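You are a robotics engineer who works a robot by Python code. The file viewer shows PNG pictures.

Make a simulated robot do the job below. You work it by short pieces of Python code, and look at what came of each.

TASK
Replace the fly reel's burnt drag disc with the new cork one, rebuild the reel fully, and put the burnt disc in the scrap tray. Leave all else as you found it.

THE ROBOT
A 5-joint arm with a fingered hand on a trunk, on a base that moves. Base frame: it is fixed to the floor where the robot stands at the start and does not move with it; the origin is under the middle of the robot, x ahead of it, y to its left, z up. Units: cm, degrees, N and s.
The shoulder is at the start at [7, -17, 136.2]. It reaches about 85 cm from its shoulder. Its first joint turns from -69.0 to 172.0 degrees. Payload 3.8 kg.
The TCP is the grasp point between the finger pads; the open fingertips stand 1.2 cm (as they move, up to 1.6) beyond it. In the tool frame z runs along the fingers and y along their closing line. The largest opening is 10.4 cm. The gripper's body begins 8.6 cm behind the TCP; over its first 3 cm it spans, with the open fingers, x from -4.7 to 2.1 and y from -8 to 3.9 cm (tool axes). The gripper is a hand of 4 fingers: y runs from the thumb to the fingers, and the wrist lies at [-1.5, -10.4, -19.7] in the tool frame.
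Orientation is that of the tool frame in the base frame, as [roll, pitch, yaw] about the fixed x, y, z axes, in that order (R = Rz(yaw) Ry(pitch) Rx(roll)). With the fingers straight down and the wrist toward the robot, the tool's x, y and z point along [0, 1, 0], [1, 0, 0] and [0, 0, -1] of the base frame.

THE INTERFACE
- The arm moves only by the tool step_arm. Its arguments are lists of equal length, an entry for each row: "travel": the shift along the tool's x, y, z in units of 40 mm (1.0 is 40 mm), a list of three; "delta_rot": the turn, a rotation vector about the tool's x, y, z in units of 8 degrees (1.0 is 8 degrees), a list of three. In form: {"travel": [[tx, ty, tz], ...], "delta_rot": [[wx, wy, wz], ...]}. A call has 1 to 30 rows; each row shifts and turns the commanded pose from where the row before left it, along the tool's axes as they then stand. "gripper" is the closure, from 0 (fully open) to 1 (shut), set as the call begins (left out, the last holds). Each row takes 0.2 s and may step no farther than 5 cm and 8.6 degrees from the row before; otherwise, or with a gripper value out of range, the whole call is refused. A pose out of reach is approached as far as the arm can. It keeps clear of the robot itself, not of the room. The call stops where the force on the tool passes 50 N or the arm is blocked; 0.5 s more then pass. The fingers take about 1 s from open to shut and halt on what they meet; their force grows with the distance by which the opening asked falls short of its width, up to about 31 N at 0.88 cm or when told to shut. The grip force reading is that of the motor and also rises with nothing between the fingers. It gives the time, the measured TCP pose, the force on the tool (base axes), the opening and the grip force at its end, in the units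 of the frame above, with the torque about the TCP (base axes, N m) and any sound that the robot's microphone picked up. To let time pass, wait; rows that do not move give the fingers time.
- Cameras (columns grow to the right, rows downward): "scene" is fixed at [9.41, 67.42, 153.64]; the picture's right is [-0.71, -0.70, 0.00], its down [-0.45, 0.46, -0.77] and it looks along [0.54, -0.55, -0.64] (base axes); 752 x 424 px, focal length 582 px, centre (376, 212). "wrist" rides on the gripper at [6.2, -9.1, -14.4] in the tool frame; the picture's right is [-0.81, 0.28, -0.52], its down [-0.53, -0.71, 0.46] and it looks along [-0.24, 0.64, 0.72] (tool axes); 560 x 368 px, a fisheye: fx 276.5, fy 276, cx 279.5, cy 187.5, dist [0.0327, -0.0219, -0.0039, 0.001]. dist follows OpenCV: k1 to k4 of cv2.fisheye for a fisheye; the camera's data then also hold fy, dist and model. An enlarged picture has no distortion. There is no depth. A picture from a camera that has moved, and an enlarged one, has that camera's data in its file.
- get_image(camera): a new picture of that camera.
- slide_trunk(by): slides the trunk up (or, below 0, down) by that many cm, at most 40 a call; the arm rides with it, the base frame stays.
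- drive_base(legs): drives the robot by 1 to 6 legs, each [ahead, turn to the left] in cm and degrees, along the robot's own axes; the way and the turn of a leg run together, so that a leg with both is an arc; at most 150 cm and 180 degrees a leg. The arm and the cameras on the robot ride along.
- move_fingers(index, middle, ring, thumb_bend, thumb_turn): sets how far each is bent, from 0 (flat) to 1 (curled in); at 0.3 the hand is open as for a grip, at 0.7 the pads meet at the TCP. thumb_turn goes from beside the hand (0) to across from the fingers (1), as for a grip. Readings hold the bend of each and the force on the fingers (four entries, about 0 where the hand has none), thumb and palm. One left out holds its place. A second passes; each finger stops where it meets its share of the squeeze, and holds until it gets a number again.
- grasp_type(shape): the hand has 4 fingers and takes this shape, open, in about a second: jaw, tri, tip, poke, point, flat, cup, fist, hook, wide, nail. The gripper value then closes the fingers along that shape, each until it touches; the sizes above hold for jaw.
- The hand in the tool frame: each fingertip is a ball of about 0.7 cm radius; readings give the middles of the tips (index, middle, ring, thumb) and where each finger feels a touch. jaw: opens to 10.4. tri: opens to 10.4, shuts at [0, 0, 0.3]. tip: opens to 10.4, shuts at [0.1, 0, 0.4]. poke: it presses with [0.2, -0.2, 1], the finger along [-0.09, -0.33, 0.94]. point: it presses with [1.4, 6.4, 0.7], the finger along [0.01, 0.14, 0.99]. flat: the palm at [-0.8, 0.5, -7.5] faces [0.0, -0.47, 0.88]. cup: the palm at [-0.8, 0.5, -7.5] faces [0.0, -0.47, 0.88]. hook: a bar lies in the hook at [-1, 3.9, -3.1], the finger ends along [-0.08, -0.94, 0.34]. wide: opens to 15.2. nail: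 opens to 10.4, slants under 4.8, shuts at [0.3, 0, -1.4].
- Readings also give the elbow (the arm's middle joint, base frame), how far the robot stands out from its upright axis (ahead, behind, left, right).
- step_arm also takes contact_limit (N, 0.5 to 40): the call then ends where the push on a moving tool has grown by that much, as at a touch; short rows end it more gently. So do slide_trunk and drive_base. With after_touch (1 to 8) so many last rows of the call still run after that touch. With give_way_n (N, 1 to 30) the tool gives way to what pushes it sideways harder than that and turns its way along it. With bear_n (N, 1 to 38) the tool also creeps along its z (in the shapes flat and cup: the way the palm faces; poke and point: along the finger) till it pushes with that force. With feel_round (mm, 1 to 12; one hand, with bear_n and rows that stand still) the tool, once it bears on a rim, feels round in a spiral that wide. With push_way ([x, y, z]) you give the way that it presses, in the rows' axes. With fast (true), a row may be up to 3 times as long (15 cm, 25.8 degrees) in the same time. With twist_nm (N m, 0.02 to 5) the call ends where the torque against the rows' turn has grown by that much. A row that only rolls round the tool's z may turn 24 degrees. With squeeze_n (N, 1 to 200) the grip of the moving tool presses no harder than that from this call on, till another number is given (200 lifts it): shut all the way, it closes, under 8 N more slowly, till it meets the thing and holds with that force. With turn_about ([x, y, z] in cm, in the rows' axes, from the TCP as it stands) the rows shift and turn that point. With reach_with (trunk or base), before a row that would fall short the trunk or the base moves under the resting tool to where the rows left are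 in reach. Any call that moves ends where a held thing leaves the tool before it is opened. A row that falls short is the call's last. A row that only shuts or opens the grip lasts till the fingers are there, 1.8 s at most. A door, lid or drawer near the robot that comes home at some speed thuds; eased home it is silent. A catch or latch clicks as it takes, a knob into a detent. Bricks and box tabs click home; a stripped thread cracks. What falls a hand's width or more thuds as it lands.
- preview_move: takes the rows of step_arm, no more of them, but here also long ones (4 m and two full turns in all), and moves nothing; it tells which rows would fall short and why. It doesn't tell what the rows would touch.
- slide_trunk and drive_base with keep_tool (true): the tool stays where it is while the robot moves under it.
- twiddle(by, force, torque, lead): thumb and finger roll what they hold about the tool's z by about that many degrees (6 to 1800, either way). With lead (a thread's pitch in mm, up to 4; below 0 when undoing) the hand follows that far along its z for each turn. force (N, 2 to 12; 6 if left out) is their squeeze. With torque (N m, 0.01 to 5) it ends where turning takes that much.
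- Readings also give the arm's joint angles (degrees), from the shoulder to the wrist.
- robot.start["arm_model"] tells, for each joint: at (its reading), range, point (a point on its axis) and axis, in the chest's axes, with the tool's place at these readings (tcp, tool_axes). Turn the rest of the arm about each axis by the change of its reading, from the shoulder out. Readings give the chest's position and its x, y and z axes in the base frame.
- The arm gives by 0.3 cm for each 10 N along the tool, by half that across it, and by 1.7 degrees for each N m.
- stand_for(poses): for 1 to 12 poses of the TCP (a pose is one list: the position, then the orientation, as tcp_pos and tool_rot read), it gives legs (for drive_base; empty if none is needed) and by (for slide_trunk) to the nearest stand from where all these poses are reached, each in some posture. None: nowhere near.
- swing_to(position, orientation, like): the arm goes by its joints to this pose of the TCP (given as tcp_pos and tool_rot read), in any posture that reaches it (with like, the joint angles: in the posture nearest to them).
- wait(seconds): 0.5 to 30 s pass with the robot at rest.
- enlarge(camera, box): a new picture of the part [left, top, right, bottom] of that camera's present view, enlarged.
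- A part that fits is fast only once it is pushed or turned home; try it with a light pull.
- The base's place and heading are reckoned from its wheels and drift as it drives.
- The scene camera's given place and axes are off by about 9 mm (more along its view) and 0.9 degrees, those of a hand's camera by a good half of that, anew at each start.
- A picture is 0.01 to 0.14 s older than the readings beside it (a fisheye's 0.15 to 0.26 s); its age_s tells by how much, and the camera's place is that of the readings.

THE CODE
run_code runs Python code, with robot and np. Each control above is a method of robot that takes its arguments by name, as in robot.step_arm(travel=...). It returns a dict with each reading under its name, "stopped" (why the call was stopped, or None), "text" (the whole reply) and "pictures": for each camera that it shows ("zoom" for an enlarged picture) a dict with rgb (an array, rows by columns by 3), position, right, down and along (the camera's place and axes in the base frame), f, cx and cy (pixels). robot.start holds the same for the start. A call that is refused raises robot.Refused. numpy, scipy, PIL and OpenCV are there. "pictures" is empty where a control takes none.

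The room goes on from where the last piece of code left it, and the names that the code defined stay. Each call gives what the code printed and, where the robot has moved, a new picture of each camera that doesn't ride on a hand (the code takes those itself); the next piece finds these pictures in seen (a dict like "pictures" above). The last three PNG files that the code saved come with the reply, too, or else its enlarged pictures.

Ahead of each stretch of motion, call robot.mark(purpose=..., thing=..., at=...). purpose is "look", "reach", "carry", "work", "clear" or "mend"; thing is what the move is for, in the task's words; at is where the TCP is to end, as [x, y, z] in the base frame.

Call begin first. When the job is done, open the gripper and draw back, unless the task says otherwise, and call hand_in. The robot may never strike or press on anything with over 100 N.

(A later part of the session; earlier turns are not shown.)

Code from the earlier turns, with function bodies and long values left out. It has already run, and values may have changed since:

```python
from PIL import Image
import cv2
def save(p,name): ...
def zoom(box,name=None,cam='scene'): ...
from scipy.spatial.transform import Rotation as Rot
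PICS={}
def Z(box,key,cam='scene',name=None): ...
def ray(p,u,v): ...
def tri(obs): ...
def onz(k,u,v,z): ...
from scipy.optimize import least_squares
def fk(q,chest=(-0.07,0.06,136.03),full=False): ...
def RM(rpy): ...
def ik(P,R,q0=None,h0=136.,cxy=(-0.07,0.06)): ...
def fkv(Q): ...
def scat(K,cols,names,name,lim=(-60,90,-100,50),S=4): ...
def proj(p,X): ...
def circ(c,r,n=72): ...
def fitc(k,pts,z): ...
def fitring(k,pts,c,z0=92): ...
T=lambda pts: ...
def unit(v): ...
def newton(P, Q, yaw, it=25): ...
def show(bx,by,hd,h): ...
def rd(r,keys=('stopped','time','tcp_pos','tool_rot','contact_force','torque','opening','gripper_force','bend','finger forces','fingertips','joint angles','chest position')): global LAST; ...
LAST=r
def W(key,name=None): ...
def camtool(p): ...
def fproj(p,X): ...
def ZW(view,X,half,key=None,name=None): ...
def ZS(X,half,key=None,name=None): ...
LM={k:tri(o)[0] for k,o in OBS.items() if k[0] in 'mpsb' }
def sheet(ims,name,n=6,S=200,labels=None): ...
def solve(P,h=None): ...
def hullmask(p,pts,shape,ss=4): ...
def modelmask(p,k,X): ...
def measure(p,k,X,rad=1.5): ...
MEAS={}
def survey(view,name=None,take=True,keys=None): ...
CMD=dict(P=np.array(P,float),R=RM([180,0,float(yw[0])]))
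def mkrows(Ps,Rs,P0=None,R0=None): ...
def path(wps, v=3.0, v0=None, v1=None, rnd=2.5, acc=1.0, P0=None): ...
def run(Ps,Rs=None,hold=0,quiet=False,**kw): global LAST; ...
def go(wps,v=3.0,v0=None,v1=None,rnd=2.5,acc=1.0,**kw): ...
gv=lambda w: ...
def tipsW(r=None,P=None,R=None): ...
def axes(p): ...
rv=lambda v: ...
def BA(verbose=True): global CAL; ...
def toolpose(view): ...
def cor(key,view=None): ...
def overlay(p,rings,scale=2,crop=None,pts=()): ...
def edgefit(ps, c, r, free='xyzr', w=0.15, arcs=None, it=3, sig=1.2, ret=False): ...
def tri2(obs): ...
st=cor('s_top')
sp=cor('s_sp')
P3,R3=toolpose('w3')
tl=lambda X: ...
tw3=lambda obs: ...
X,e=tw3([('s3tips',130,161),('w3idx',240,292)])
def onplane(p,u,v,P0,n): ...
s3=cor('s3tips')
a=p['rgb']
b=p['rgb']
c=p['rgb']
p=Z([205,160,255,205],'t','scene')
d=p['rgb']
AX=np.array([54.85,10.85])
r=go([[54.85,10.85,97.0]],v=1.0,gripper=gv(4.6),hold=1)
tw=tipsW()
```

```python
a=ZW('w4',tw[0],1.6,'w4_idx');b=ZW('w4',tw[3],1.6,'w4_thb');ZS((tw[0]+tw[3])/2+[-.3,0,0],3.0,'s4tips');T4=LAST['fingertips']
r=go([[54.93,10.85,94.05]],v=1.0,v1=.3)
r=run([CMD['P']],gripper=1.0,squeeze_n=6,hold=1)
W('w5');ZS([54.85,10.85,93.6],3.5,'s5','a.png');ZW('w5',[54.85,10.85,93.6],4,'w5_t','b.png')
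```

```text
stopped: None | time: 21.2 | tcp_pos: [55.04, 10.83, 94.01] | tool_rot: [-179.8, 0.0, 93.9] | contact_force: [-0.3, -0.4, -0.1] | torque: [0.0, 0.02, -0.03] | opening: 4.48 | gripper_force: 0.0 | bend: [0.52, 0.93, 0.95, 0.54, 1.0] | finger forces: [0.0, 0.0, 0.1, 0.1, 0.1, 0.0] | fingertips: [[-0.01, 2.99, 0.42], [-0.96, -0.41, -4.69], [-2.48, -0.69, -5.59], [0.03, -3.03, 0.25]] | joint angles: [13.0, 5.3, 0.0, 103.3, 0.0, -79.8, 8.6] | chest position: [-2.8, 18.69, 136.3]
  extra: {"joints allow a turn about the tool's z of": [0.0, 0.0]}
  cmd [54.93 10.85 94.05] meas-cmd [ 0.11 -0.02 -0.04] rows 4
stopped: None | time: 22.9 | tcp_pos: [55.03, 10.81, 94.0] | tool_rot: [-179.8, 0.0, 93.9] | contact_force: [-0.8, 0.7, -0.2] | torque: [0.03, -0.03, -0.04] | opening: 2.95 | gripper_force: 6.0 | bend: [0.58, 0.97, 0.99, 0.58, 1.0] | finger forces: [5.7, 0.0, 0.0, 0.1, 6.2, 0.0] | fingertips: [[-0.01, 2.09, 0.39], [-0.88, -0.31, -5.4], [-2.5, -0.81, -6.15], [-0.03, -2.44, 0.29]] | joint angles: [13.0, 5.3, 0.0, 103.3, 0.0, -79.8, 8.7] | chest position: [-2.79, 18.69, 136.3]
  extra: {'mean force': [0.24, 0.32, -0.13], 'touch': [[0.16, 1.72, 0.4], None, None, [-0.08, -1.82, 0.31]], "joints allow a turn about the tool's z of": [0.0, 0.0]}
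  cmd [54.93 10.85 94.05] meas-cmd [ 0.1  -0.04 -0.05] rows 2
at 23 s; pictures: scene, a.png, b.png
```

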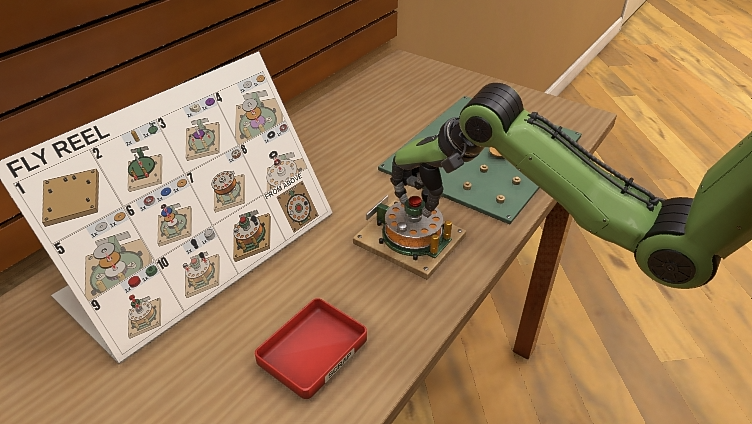

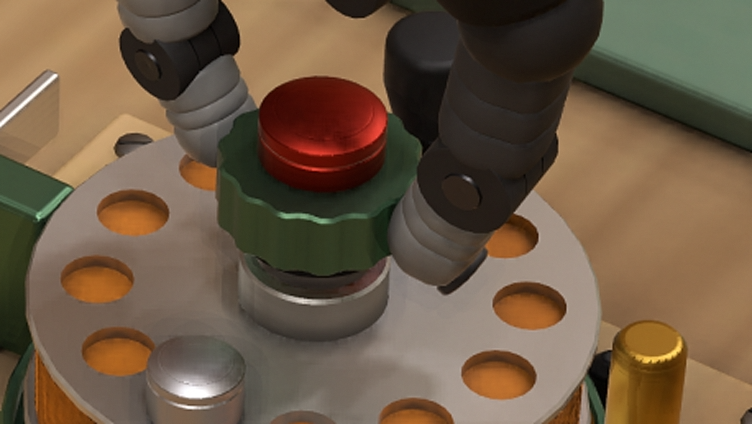

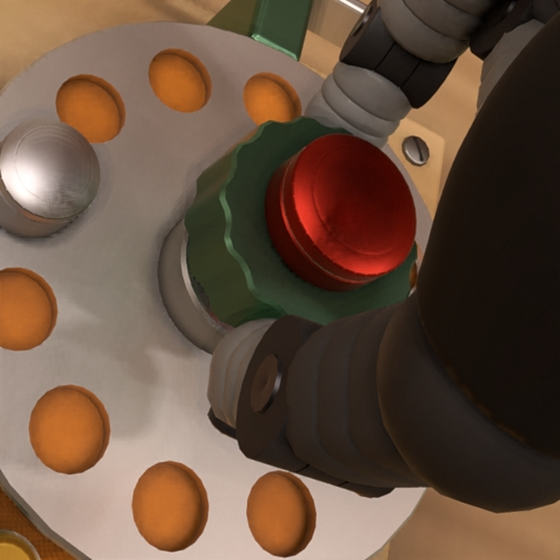

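```python
robot.mark(purpose='work',thing='drag knob with its cap',at=[54.93,10.85,94.45])
P0=CMD['P'].copy()
r=run([P0+[0,0,.15],P0+[0,0,.3],P0+[0,0,.45]],contact_limit=3,hold=2)
W('w6');ZS([54.85,10.85,93.6],3.5,'s6','a.png');ZS([54.85,10.85,90.5],7,'s6b','b.png')
```

```text
stopped: stopped in row 3: the force on the tool changed by as much as was asked; the commanded pose now lies on the row's line, as far along as the tool got | time: 24.1 | tcp_pos: [54.77, 10.8, 93.98] | tool_rot: [-179.8, 0.0, 93.9] | contact_force: [0.1, -0.1, -1.0] | torque: [0.02, -0.02, -0.01] | opening: 2.92 | gripper_force: 5.8 | bend: [0.58, 1.0, 1.0, 0.58, 1.0] | finger forces: [5.6, 0.1, 0.1, 0.0, 5.8, 0.0] | fingertips: [[-0.01, 2.09, 0.39], [-0.88, -0.25, -5.94], [-2.42, -0.47, -6.58], [-0.03, -2.44, 0.29]] | joint angles: [13.0, 5.4, 0.0, 103.4, 0.0, -79.8, 8.7] | chest position: [-2.76, 18.68, 136.3]
  extra: {'touch': [[0.08, 1.67, 0.38], None, None, [-0.11, -1.77, 0.31]], "joints allow a turn about the tool's z of": [0.0, 0.0], 'stopped in row 3': "the force on the tool changed by as much as was asked; the commanded pose now lies on the row's line, as far along as the tool got"}
  cmd [54.93 10.85 94.5 ] meas-cmd [-0.16 -0.05 -0.52] rows 5
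at 24 s; pictures: scene, a.png, b.png
```

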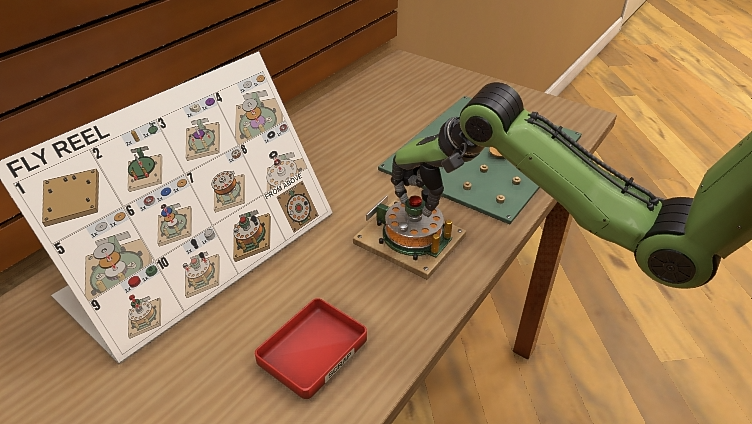

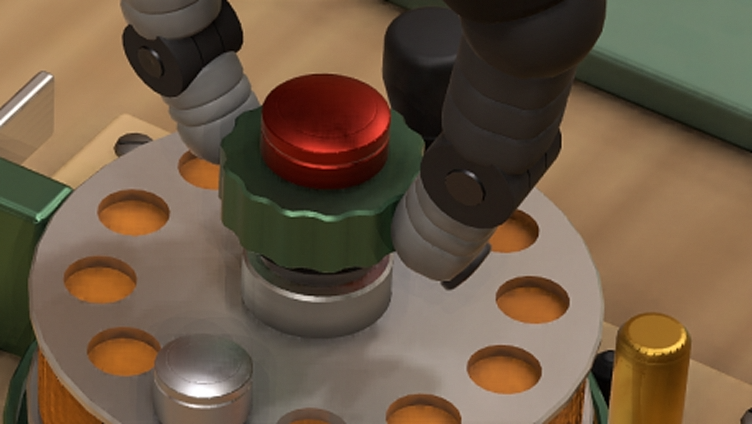

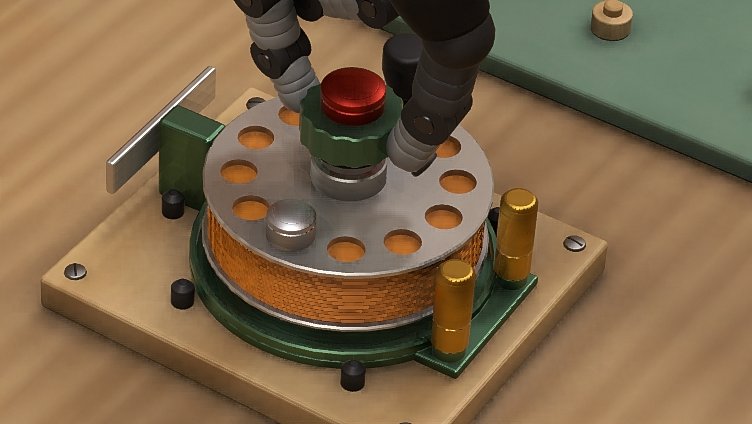

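```python
def locate(view,keys=None,take=True,verbose=True):
    if take: survey(view,keys=keys)
    CAL['T'].pop(view,None);P0,R0=toolpose(view);mt=CAL['mt']
    obs=[(k,PICS[m[0]],m[1]) for (v,k),m in MEAS.items() if v==view and k in LM and (m[2]>.8)]
    def f(x):
        P=P0+x[:3];R=rv(x[3:])@R0;c=P+R@mt[0];Rc=R@mt[1];r=[x[:3]/.07,x[3:]/.06]
        for k,p,uv in obs:
            m=np.array([(uv[0]-p['cx'])/p['f'],(uv[1]-p['cy'])/p['f'],1]);m/=np.linalg.norm(m)
            r.append(np.cross(m,Rc.T@(LM[k]-c))/.02)
        return np.concatenate(r)
    s=least_squares(f,np.zeros(6),loss='soft_l1',f_scale=2.)
    CAL['T'][view]=(P0+s.x[:3],rv(s.x[3:])@R0)
    if verbose: print(view,'TCP',CAL['T'][view][0].round(3),'rpy',Rot.from_matrix(CAL['T'][view][1]).as_euler('xyz',degrees=True).round(2),'n',[o[0] for o in obs],'res',(np.abs(s.fun[6:]).max()*.02).round(3) if obs else None,'adj',s.x.round(2))
    return CAL['T'][view]
locate('w4',take=False);locate('w6');
for v in('w2','w3'): print(v,CAL['T'][v][0].round(3))
print(LAST['text'])
```

```text
w4 TCP [54.904 10.833 96.998] rpy [-1.7986e+02  1.3000e-01  9.3820e+01] n ['p2', 'p4', 'p5', 'p7', 'b_nl', 'b_nr', 'b_fl', 'p9'] res 0.006 adj [-0.   -0.05  0.06 -0.02  0.   -0.02]
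w6 TCP [54.962 10.736 94.043] rpy [-1.7982e+02  2.0000e-02  9.3870e+01] n ['p2', 'p4', 'p5', 'b_nl', 'b_nr', 'b_fl', 'p9'] res 0.006 adj [ 0.11  0.02  0.03 -0.01 -0.01  0.03]
w2 [ 54.524  10.498 103.991]
w3 [55.6   11.32  99.453]
time: 24.1
tcp_pos: [54.77, 10.8, 93.98]
tool_rot: [-179.8, 0.0, 93.9]
contact_force: [0.1, -0.1, -1.0]
torque: [0.02, -0.02, -0.01]
opening: 2.92
gripper_force: 5.8
shape: tip
bend: [0.58, 1.0, 1.0, 0.58, 1.0]
finger forces: [5.6, 0.1, 0.1, 0.0, 5.8, 0.0]
fingertips: [[-0.01, 2.09, 0.39], [-0.88, -0.25, -5.94], [-2.42, -0.47, -6.58], [-0.03, -2.44, 0.29]]
touch: [[0.08, 1.67, 0.38], -, -, [-0.11, -1.77, 0.31]]
joint angles: [13.0, 5.4, 0.0, 103.4, 0.0, -79.8, 8.7]
elbow: [18.69, 2.72, 103.89]
joints allow a turn about the tool's z of: [0.0, 0.0]
trunk travel left (down, up): [-81.4, 12.6]
robot x, y, heading: [-2.85, 18.72, 11.9]
stands out: [59.5, 27.2, 30.9, 30.9]
chest position: [-2.76, 18.68, 136.3]
chest axes: [[0.978, 0.2087, -0.0003], [-0.2087, 0.978, 0.0002], [0.0003, -0.0002, 1.0]]
stopped in row 3: the force on the tool changed by as much as was asked; the commanded pose now lies on the row's line, as far along as the tool got
at 24 s; pictures: 194_zoom.png, 195_zoom.png, 196_zoom.png
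```

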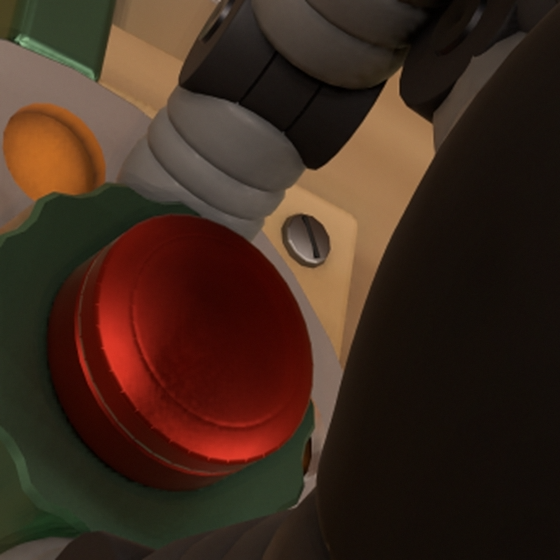

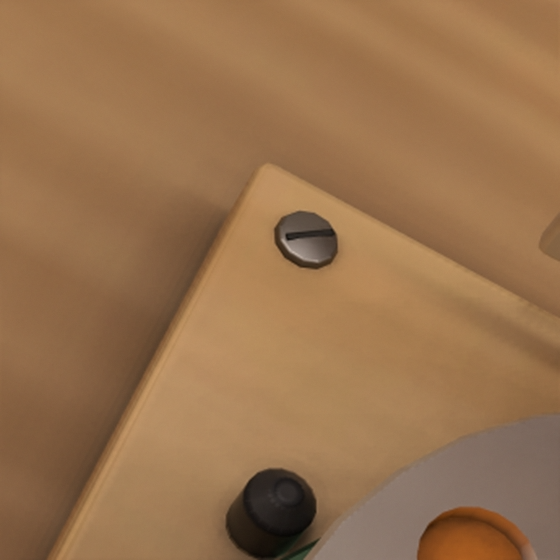

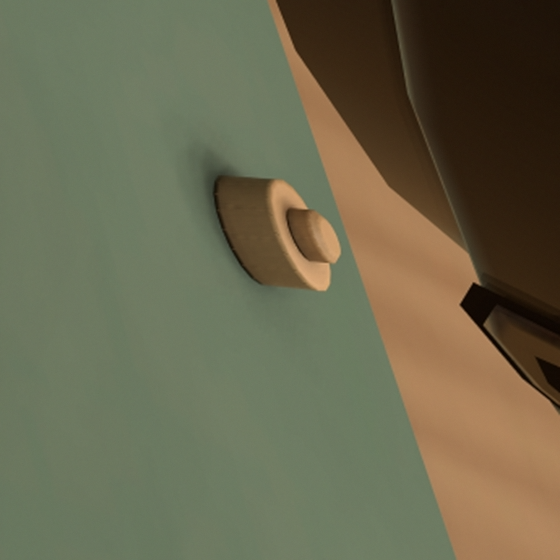

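```python
CMD['P']=np.array([54.93,10.85,94.07])
robot.mark(purpose='work',thing='drag knob (unscrew)',at=[54.93,10.85,94.2])
r=robot.twiddle(by=-360,force=5,lead=-1.5);LAST=r;print(r['text'])
W('w7');locate('w7');ZS([54.85,10.85,93.6],3.5,'s7','a.png');ZS([54.85,10.85,90.5],7,'s7b','b.png');ZW('w7',[54.85,10.85,93.6],4,'w7_t','c.png')
```

```text
time: 26.6
tcp_pos: [54.76, 10.81, 93.98]
tool_rot: [-179.8, 0.0, 93.9]
contact_force: [0.4, -0.8, 0.1]
mean force: [0.51, -0.26, 0.07]
torque: [-0.01, 0.01, -0.02]
opening: 2.94
gripper_force: 5.2
shape: tip
bend: [0.58, 1.0, 1.0, 0.59, 1.0]
finger forces: [5.3, 0.1, 0.0, 0.0, 4.8, 0.0]
fingertips: [[-0.01, 2.09, 0.39], [-0.9, -0.34, -5.85], [-2.49, -0.5, -6.55], [-0.03, -2.44, 0.29]]
touch: [[0.1, 1.7, 0.34], -, -, [-0.03, -1.81, 0.26]]
joint angles: [13.0, 5.4, 0.0, 103.4, 0.0, -79.9, 8.7]
elbow: [18.69, 2.72, 103.89]
trunk travel left (down, up): [-81.4, 12.6]
robot x, y, heading: [-2.85, 18.72, 11.9]
stands out: [59.5, 27.2, 30.9, 30.9]
chest position: [-2.77, 18.67, 136.3]
chest axes: [[0.978, 0.2087, -0.0002], [-0.2087, 0.978, 0.0003], [0.0003, -0.0002, 1.0]]
fingers rolled: 0.0
strokes: 0
stopped: the wrist has no room to roll
w7 TCP [54.957 10.74  94.038] rpy [-1.7976e+02  3.0000e-02  9.3880e+01] n ['p2', 'p4', 'p5', 'b_nl', 'b_nr', 'b_fl', 'p9'] res 0.006 adj [ 0.12  0.02  0.03 -0.01 -0.01  0.03]
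at 27 s; pictures: scene, a.png, b.png, c.png
```

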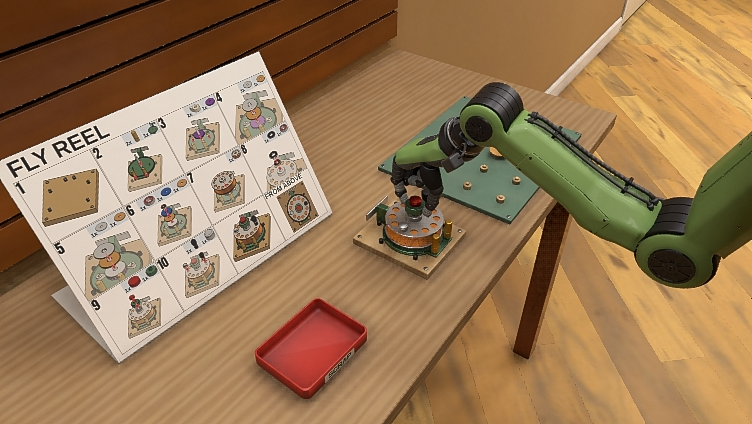

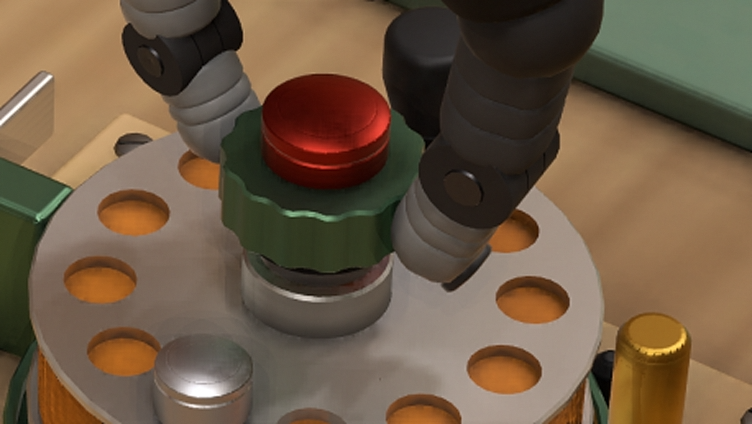

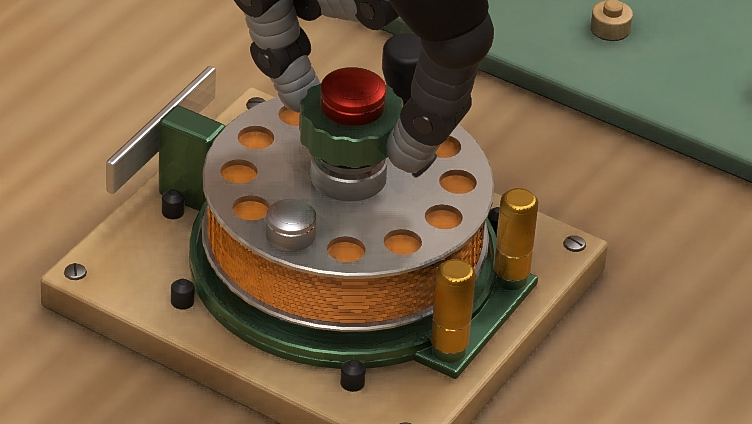

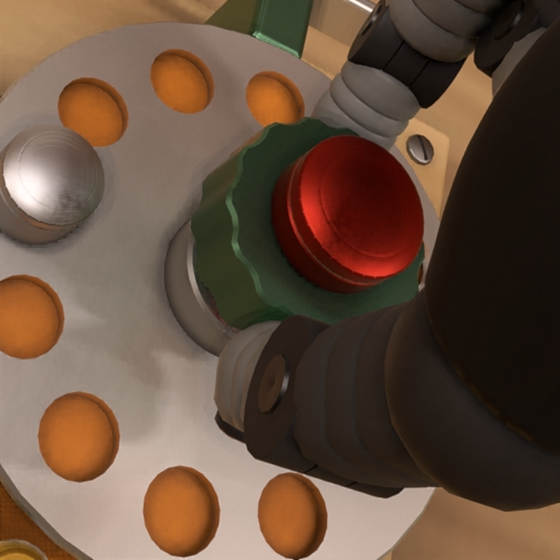

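```python
try:
    r=robot.twiddle(by=-90,force=5);LAST=r;print(r['text'])
except robot.Refused as e: print('refused',e)
W('w8');locate('w8');ZS([54.85,10.85,93.6],3.5,'s8','a.png');ZS([54.85,10.85,90.5],7,'s8b','b.png');ZW('w8',[54.85,10.85,93.6],4,'w8_t','c.png')
```

```text
time: 35.5
tcp_pos: [54.92, 10.91, 94.04]
tool_rot: [-179.8, 0.0, 93.9]
contact_force: [0.5, 1.0, 0.3]
torque: [-0.02, 0.01, 0.03]
opening: 4.02
gripper_force: 0.1
shape: tip
bend: [0.55, 0.95, 0.97, 0.55, 1.0]
finger forces: [0.0, 0.0, 0.0, 0.0, 0.0, 0.1]
fingertips: [[0.07, 2.68, 0.37], [-0.94, -0.29, -5.05], [-2.46, -0.58, -5.8], [-0.18, -2.79, 0.24]]
joint angles: [13.0, 5.3, 0.0, 103.4, 0.0, -79.9, 8.6]
elbow: [18.74, 2.97, 103.92]
trunk travel left (down, up): [-81.4, 12.6]
robot x, y, heading: [-2.85, 18.72, 12.0]
stands out: [59.9, 27.2, 30.9, 30.9]
chest position: [-2.8, 18.69, 136.3]
chest axes: [[0.9779, 0.2089, 0.0], [-0.2089, 0.9779, 0.0001], [0.0, -0.0001, 1.0]]
fingers rolled: -88.0
strokes: 4
w8 TCP [54.967 10.822 94.1  ] rpy [-1.7971e+02 -2.0000e-02  9.3930e+01] n ['p2', 'p4', 'p5', 'b_nl', 'b_nr', 'b_fl', 'p9'] res 0.009 adj [ 0.05 -0.03 -0.   -0.   -0.01  0.02]
at 36 s; pictures: scene, a.png, b.png, c.png
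```

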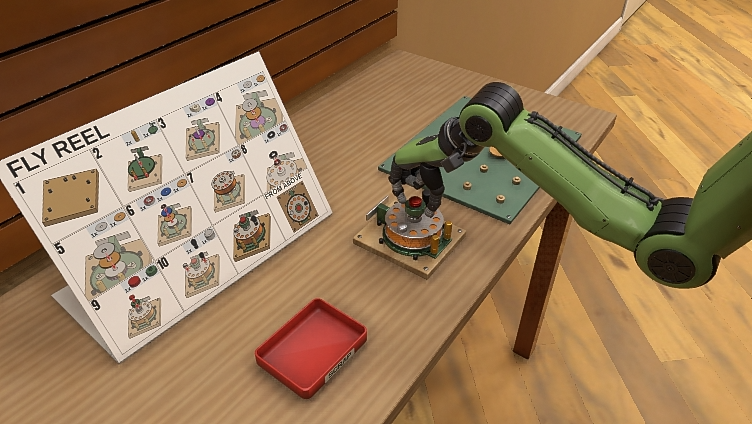

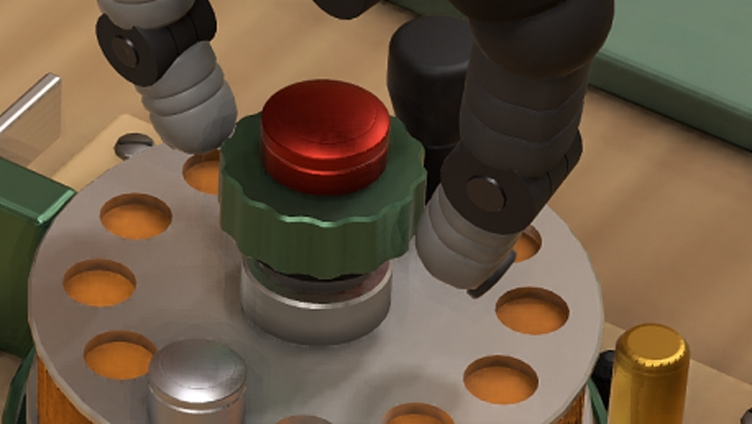

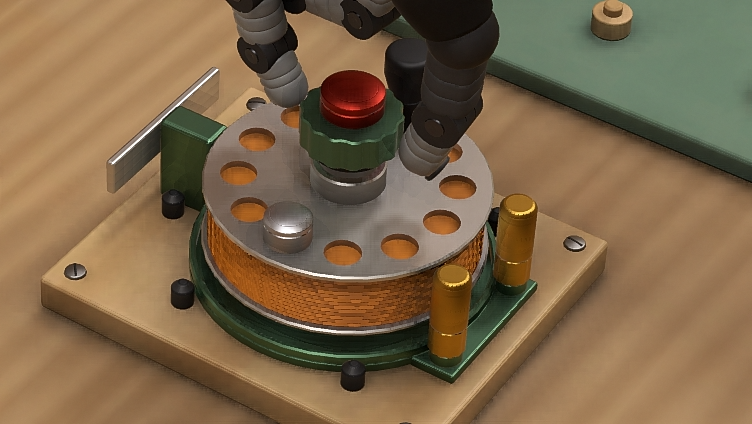

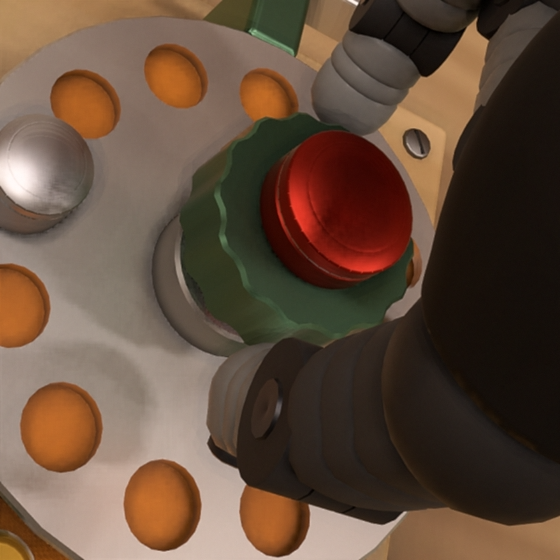

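```python
import os
def clean():
    pass
p=Z([396,188,432,224],'s8_top')
a=PICS['s_top']['rgb'][:,150:600];b=p['rgb'][:,150:600]
Image.fromarray(cv2.resize(np.hstack([a,b]),None,fx=1.8,fy=1.8,interpolation=cv2.INTER_CUBIC)).save('a.png')
ZW('w8',[54.85,10.85,94.6],2.2,'w8_c','b.png')
def knobstate(sk,wk=None,z0=95.1):
    s=cor(sk)
    hub,q=edgefit([s],[AX[0],AX[1],91.33],1.255,'xy',arcs=[[(-85,60)]],w=.2)
    ps=[s]+([cor(wk)] if wk else [])
    cap,q2=edgefit([s],[hub[0],hub[1],z0],1.025,'xy',w=.2)
    # apparent shift along the scene ray -> height
    o=s['position'];d=np.r_[cap[:2],z0]-o;t=((hub[:2]-o[:2])@d[:2])/(d[:2]@d[:2]);X=o+t*d
    print('hub',hub[:2],q,'cap at',X.round(3),q2)
    if wk: print('  two-view cap',edgefit(ps,X,1.025,'xyz'))
    return X
knobstate('s_top');knobstate('s5');knobstate('s8_top','w8_c');knobstate('s8');
```

```text
hub [54.849 10.856] (46, 0.93) cap at [54.855 10.861 95.097] (90, 0.9)
hub [54.859 10.867] (46, 0.85) cap at [54.86  10.868 95.1  ] (90, 0.88)
hub [54.742 10.911] (47, 0.81) cap at [54.753 10.92  95.12 ] (90, 0.88)
  two-view cap (array([54.752, 10.905, 95.11 ,  1.025]), (179, 0.9))
hub [54.757 10.915] (48, 0.85) cap at [54.763 10.92  95.119] (89, 0.9)
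at 36 s; pictures: a.png, b.png
```

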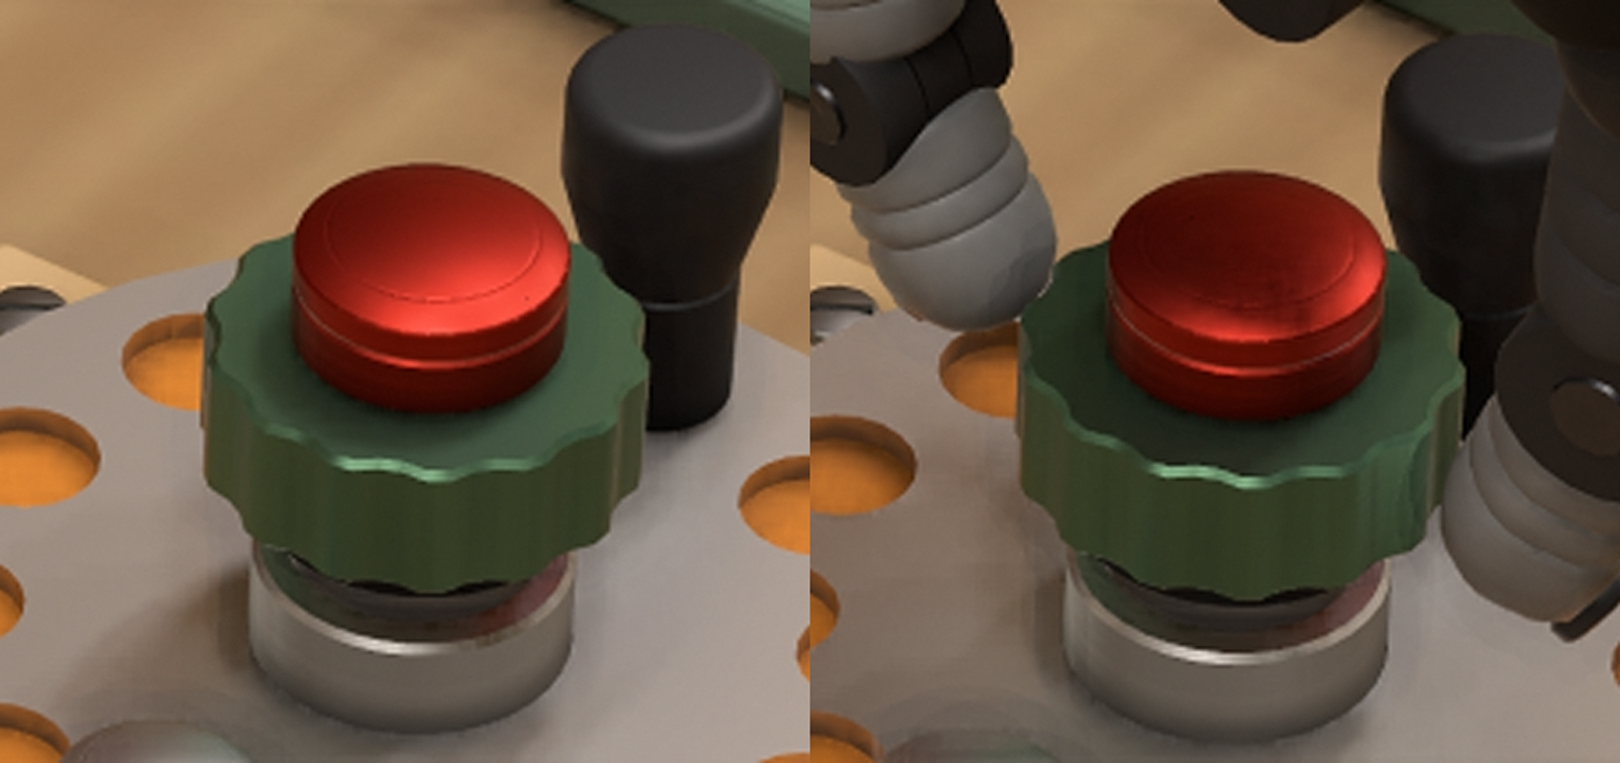

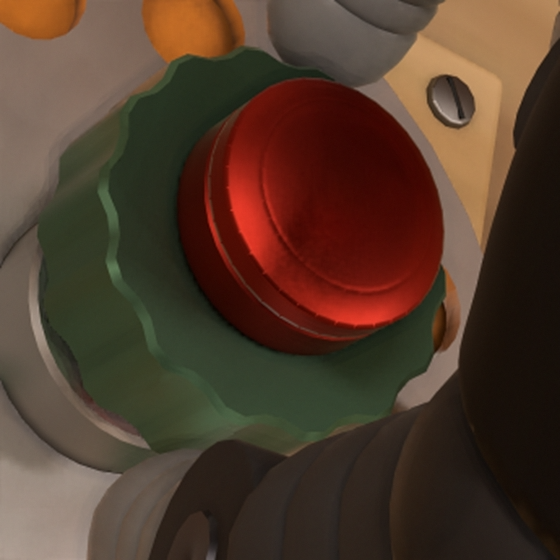

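```python
r=robot.twiddle(by=-255,force=6);LAST=r;rd(r)
p=Z([396,188,432,224],'s9_top')
W('w9');locate('w9');ZW('w9',[54.8,10.9,94.6],2.2,'w9_c','b.png')
a=PICS['s8_top']['rgb'][:,150:600];b=p['rgb'][:,150:600]
Image.fromarray(cv2.resize(np.hstack([a,b]),None,fx=1.8,fy=1.8,interpolation=cv2.INTER_CUBIC)).save('a.png')
knobstate('s9_top','w9_c');
```

```text
stopped: it turns too hard, or the strokes slip, at about 0.21 N m | time: 43.1 | tcp_pos: [54.92, 10.87, 94.03] | tool_rot: [-179.8, 0.0, 93.9] | contact_force: [0.0, -0.3, 0.0] | torque: [0.01, 0.0, -0.01] | opening: 3.49 | gripper_force: 0.0 | bend: [0.56, 0.94, 0.95, 0.59, 1.0] | finger forces: [0.1, 0.0, 0.0, 0.0, 0.0, 0.1] | fingertips: [[0.81, 2.51, 0.41], [-0.73, -0.41, -4.77], [-2.53, -0.63, -5.6], [-0.79, -2.62, 0.3]] | joint angles: [13.0, 5.3, 0.0, 103.4, 0.0, -79.9, 8.6] | chest position: [-2.79, 18.69, 136.3]
  extra: {'mean force': [-0.52, -0.09, -0.05], 'fingers rolled': -52.0, 'strokes': 2}
w9 TCP [54.948 10.791 94.101] rpy [-179.7     0.     93.88] n ['p2', 'p4', 'p5', 'b_nl', 'b_nr', 'b_fl', 'p9'] res 0.01 adj [ 0.03 -0.03  0.01 -0.01 -0.01  0.01]
hub [54.83  10.745] (46, 0.93) cap at [54.841 10.754 95.107] (88, 0.88)
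  two-view cap (array([54.829, 10.751, 95.11 ,  1.025]), (175, 0.86))
at 43 s; pictures: scene, b.png, a.png
```

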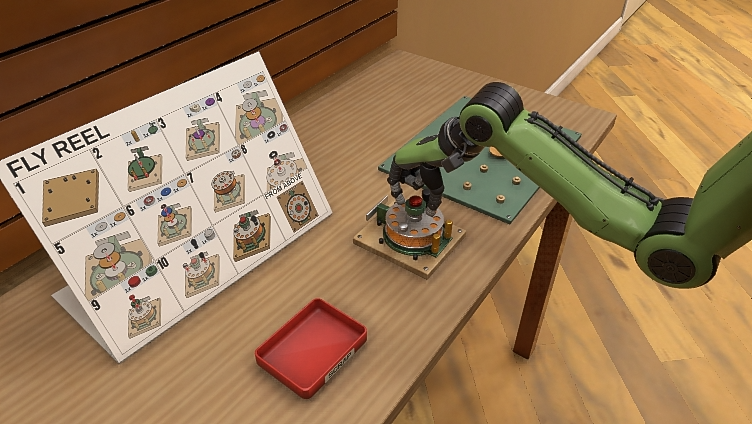

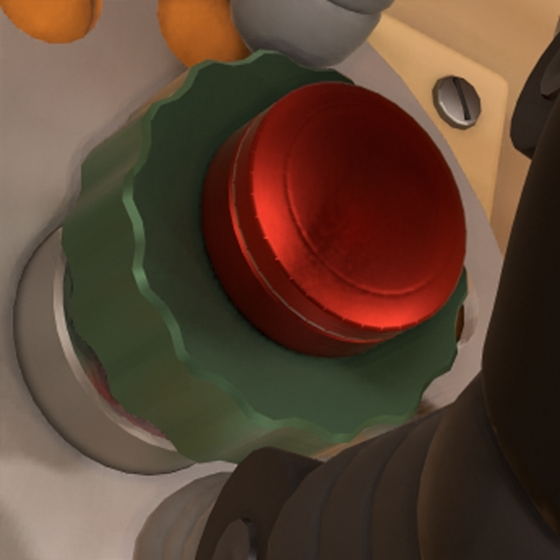

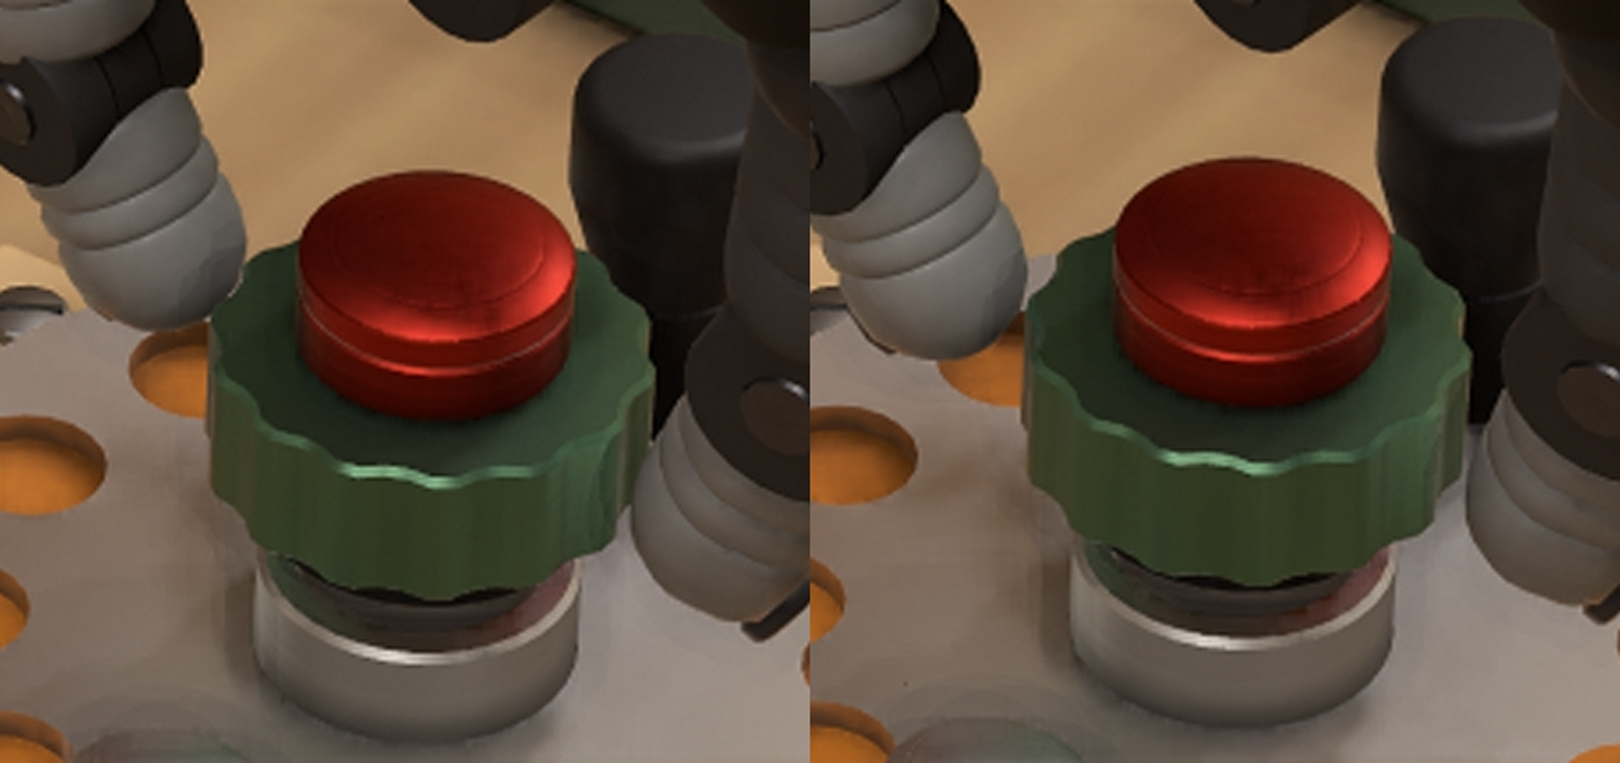

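```python
CMD['P']=np.array([54.93,10.83,94.1]);AX=np.array([54.83,10.75])
robot.mark(purpose='reach',thing='red cap',at=[54.93,10.76,95.42])
r=run([[54.93,10.82,94.15],[54.93,10.8,94.6],[54.93,10.77,95.1],[54.93,10.76,95.42]],gripper=gv(4.0))
r=run([CMD['P']],gripper=1.0,squeeze_n=6,hold=1)
W('w10');locate('w10');ZS([54.85,10.85,93.6],3.5,'s10','a.png');ZW('w10',[54.85,10.85,94.6],3,'w10_t','b.png')
```

```text
stopped: None | time: 44.2 | tcp_pos: [54.88, 10.88, 95.41] | tool_rot: [-179.9, 0.1, 93.9] | contact_force: [1.6, 0.1, 0.5] | torque: [-0.01, -0.02, -0.02] | opening: 3.88 | gripper_force: 0.1 | bend: [0.54, 0.93, 0.95, 0.56, 1.0] | finger forces: [0.0, 0.0, 0.0, 0.1, 0.0, 0.0] | fingertips: [[0.03, 2.74, 0.35], [-0.87, -0.32, -4.69], [-2.53, -0.63, -5.6], [-0.07, -2.82, 0.32]] | joint angles: [13.8, 5.4, 0.0, 105.1, 0.0, -82.4, 8.6] | chest position: [-2.8, 18.69, 136.3]
  extra: {"joints allow a turn about the tool's z of": [0.0, 0.0]}
  cmd [54.93 10.76 95.42] meas-cmd [-0.05  0.12 -0.01] rows 4
stopped: None | time: 46.1 | tcp_pos: [54.88, 10.9, 95.4] | tool_rot: [-179.9, 0.1, 93.9] | contact_force: [0.2, 1.1, 1.0] | torque: [0.02, -0.05, 0.0] | opening: 1.5 | gripper_force: 5.9 | bend: [0.62, 0.97, 1.0, 0.64, 1.0] | finger forces: [6.4, 0.0, 0.0, 0.1, 6.3, 0.1] | fingertips: [[0.04, 1.58, 0.4], [-0.82, -0.29, -5.38], [-2.49, -0.59, -6.22], [0.02, -1.51, 0.3]] | joint angles: [13.8, 5.4, 0.0, 105.1, 0.0, -82.4, 8.6] | chest position: [-2.8, 18.7, 136.3]
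  extra: {'mean force': [-0.11, 0.12, 0.19], 'touch': [[0.18, 1.53, 0.96], None, None, [-0.09, -1.09, 0.45]], "joints allow a turn about the tool's z of": [0.0, 0.0]}
  cmd [54.93 10.76 95.42] meas-cmd [-0.05  0.14 -0.02] rows 2
w10 TCP [54.943 10.814 95.39 ] rpy [-1.799e+02  9.000e-02  9.385e+01] n ['p2', 'p4', 'p5', 'p7', 's1', 'b_nl', 'b_nr', 'b_fl', 'p9'] res 0.008 adj [ 0.1  -0.03  0.01  0.01  0.    0.08]
at 46 s; pictures: scene, a.png, b.png
```

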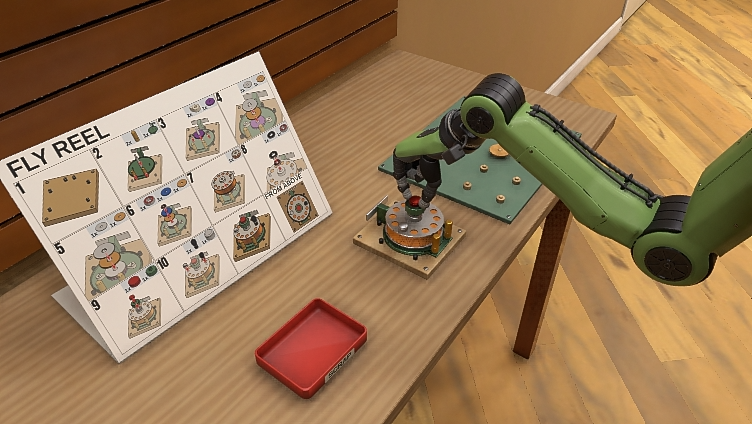

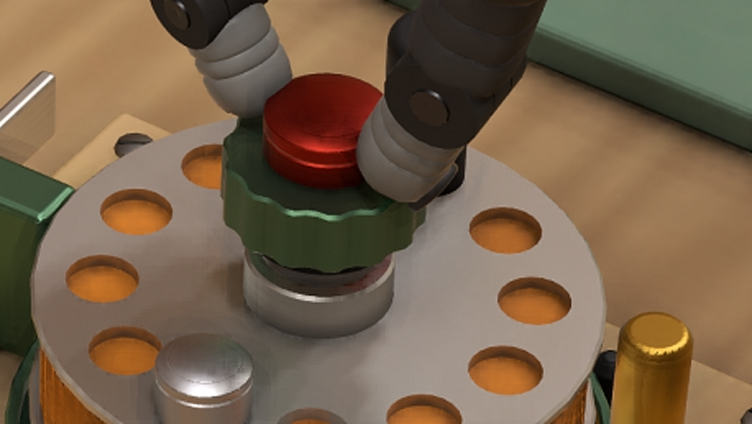

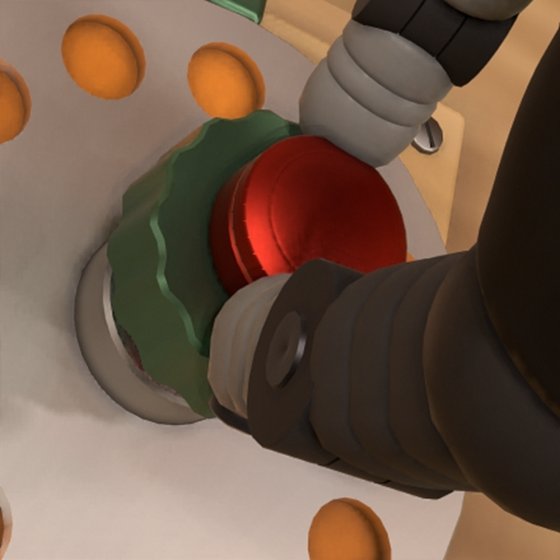

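```python
robot.mark(purpose='work',thing='red cap',at=[54.93,10.76,96.3])
P0=CMD['P'].copy()
r=run([P0+[0,0,d] for d in(.15,.3,.5,.7,.9)],contact_limit=3.5,hold=2)
W('w11');locate('w11');ZS([54.85,10.85,93.6],3.5,'s11','a.png');ZS([54.85,10.85,90.5],7,'s11b','b.png')
```

```text
stopped: stopped in row 4: the force on the tool changed by as much as was asked; the commanded pose now lies on the row's line, as far along as the tool got | time: 47.4 | tcp_pos: [54.96, 10.93, 96.01] | tool_rot: [179.8, 0.1, 93.7] | contact_force: [0.1, -0.3, 4.0] | torque: [0.01, 0.01, -0.04] | opening: 1.33 | gripper_force: 6.1 | bend: [0.69, 1.0, 1.0, 0.65, 1.0] | finger forces: [3.4, 0.0, 0.1, 0.0, 3.6, 0.1] | fingertips: [[0.22, 0.89, 0.29], [-0.79, -0.15, -5.74], [-2.54, -0.53, -6.5], [0.12, -0.96, 0.11]] | joint angles: [14.1, 5.5, 0.0, 105.8, 0.0, -83.1, 8.6] | chest position: [-2.71, 18.74, 136.17]
  extra: {'touch': [[-0.01, 0.84, 0.91], None, None, [-0.02, -1.01, 0.85]], "joints allow a turn about the tool's z of": [0.0, 0.0], 'stopped in row 4': "the force on the tool changed by as much as was asked; the commanded pose now lies on the row's line, as far along as the tool got"}
  cmd [54.93 10.76 96.32] meas-cmd [ 0.03  0.17 -0.31] rows 7
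w11 TCP [54.974 10.763 96.001] rpy [1.7985e+02 1.0000e-01 9.3800e+01] n ['p2', 'p4', 'p5', 'p7', 's1', 'b_nl', 'b_nr', 'b_fl', 'p9'] res 0.006 adj [ 0.02 -0.02 -0.02  0.01  0.    0.05]
at 47 s; pictures: scene, a.png, b.png
```

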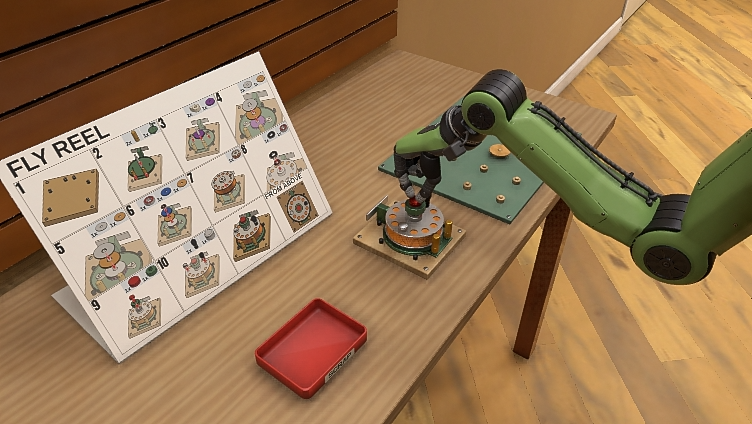

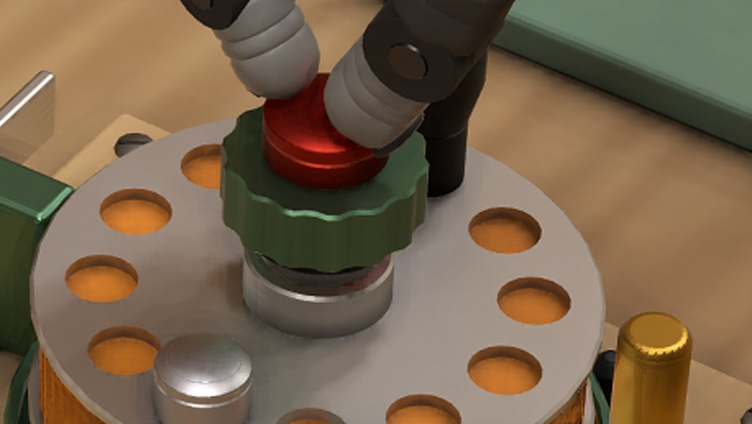

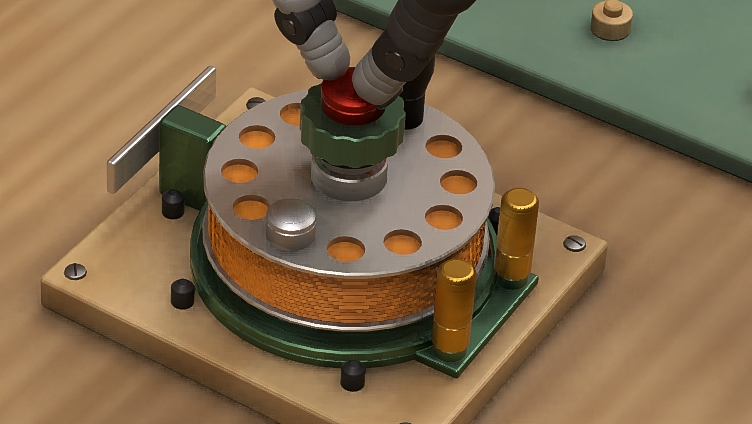

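```python
CMD['P']=np.array([54.93,10.76,96.03])
robot.mark(purpose='mend',thing='drag knob with its cap',at=[54.93,10.78,93.95])
r=run([[54.93,10.76,96.3],[54.93,10.76,96.35],[54.93,10.76,96.2],[54.93,10.77,95.6],[54.93,10.78,94.8],[54.93,10.78,94.2],[54.93,10.78,93.95]],gripper=gv(4.4))
r=run([CMD['P']],gripper=1.0,squeeze_n=10,hold=1)
W('w12');locate('w12');ZS([54.85,10.85,90.5],7,'s12b')
robot.mark(purpose='work',thing='drag knob with its cap',at=[54.93,10.78,94.55])
P0=CMD['P'].copy()
r=run([P0+[0,0,d] for d in(.1,.2,.3,.4,.5,.6)],contact_limit=9,hold=3)
W('w13');locate('w13');ZS([54.85,10.85,93.6],3.5,'s13','a.png');ZS([54.85,10.85,90.5],7,'s13b','b.png')
```

```text
stopped: None | time: 49.2 | tcp_pos: [55.04, 10.86, 93.7] | tool_rot: [-179.9, -0.1, 93.9] | contact_force: [-0.3, -0.1, -0.5] | torque: [-0.01, -0.04, 0.03] | opening: 4.46 | gripper_force: 0.0 | bend: [0.53, 0.93, 0.95, 0.52, 1.0] | finger forces: [0.0, 0.0, 0.0, 0.0, 0.0, 0.0] | fingertips: [[-0.05, 2.87, 0.37], [-0.98, -0.38, -4.71], [-2.45, -0.76, -5.6], [-0.01, -2.98, 0.27]] | joint angles: [12.7, 5.4, 0.0, 102.9, 0.0, -78.9, 8.7] | chest position: [-2.63, 18.74, 136.17]
  extra: {"joints allow a turn about the tool's z of": [0.0, 0.0]}
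  cmd [54.93 10.78 93.95] meas-cmd [ 0.11  0.08 -0.25] rows 7
stopped: None | time: 50.9 | tcp_pos: [55.03, 10.81, 93.74] | tool_rot: [-179.9, 0.0, 93.8] | contact_force: [-1.3, 0.1, 0.8] | torque: [0.01, 0.0, -0.06] | opening: 2.87 | gripper_force: 10.4 | bend: [0.59, 0.97, 0.99, 0.59, 1.0] | finger forces: [8.4, 0.0, 0.0, 0.0, 8.9, 0.1] | fingertips: [[-0.06, 2.18, 0.44], [-0.92, -0.43, -5.4], [-2.49, -0.71, -6.09], [0.12, -2.33, 0.36]] | joint angles: [12.7, 5.4, 0.0, 102.9, 0.0, -79.0, 8.8] | chest position: [-2.65, 18.74, 136.17]
  extra: {'mean force': [-0.4, -0.01, -0.09], 'touch': [[0.17, 1.7, 0.31], None, None, [-0.17, -1.8, 0.24]], "joints allow a turn about the tool's z of": [0.0, 0.0]}
  cmd [54.93 10.78 93.95] meas-cmd [ 0.1   0.03 -0.21] rows 2
w12 TCP [54.96  10.673 93.69 ] rpy [-1.7994e+02  1.0000e-02  9.3790e+01] n ['p2', 'p4', 'p5', 's1', 'b_nl', 'b_nr', 'b_fl', 'p9'] res 0.011 adj [ 0.01  0.02 -0.04 -0.03 -0.    0.12]
stopped: None | time: 52.9 | tcp_pos: [54.97, 10.65, 94.06] | tool_rot: [-179.8, 0.0, 93.8] | contact_force: [-0.3, -1.2, -4.8] | torque: [0.0, 0.03, -0.04] | opening: 2.83 | gripper_force: 10.5 | bend: [0.59, 1.0, 1.0, 0.59, 1.0] | finger forces: [8.7, 0.1, 0.0, 0.0, 8.7, 0.0] | fingertips: [[-0.06, 2.18, 0.44], [-0.9, -0.28, -5.87], [-2.51, -0.38, -6.61], [0.02, -2.22, 0.27]] | joint angles: [12.9, 5.5, 0.0, 103.6, 0.0, -79.9, 8.8] | chest position: [-2.65, 18.7, 136.16]
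  extra: {'mean force': [-0.25, 0.39, -5.01], 'touch': [[0.12, 1.75, 0.44], None, None, [-0.07, -1.82, 0.34]], "joints allow a turn about the tool's z of": [0.0, 0.0]}
  cmd [54.93 10.78 94.55] meas-cmd [ 0.04 -0.13 -0.49] rows 9
w13 TCP [55.017 10.659 94.099] rpy [-1.7982e+02  9.0000e-02  9.3770e+01] n ['p2', 'p4', 'p5', 'b_nl', 'b_nr', 'b_fl', 'p9'] res 0.009 adj [ 0.04  0.06 -0.02  0.06 -0.01 -0.  ]
at 53 s; pictures: scene, a.png, b.png
```

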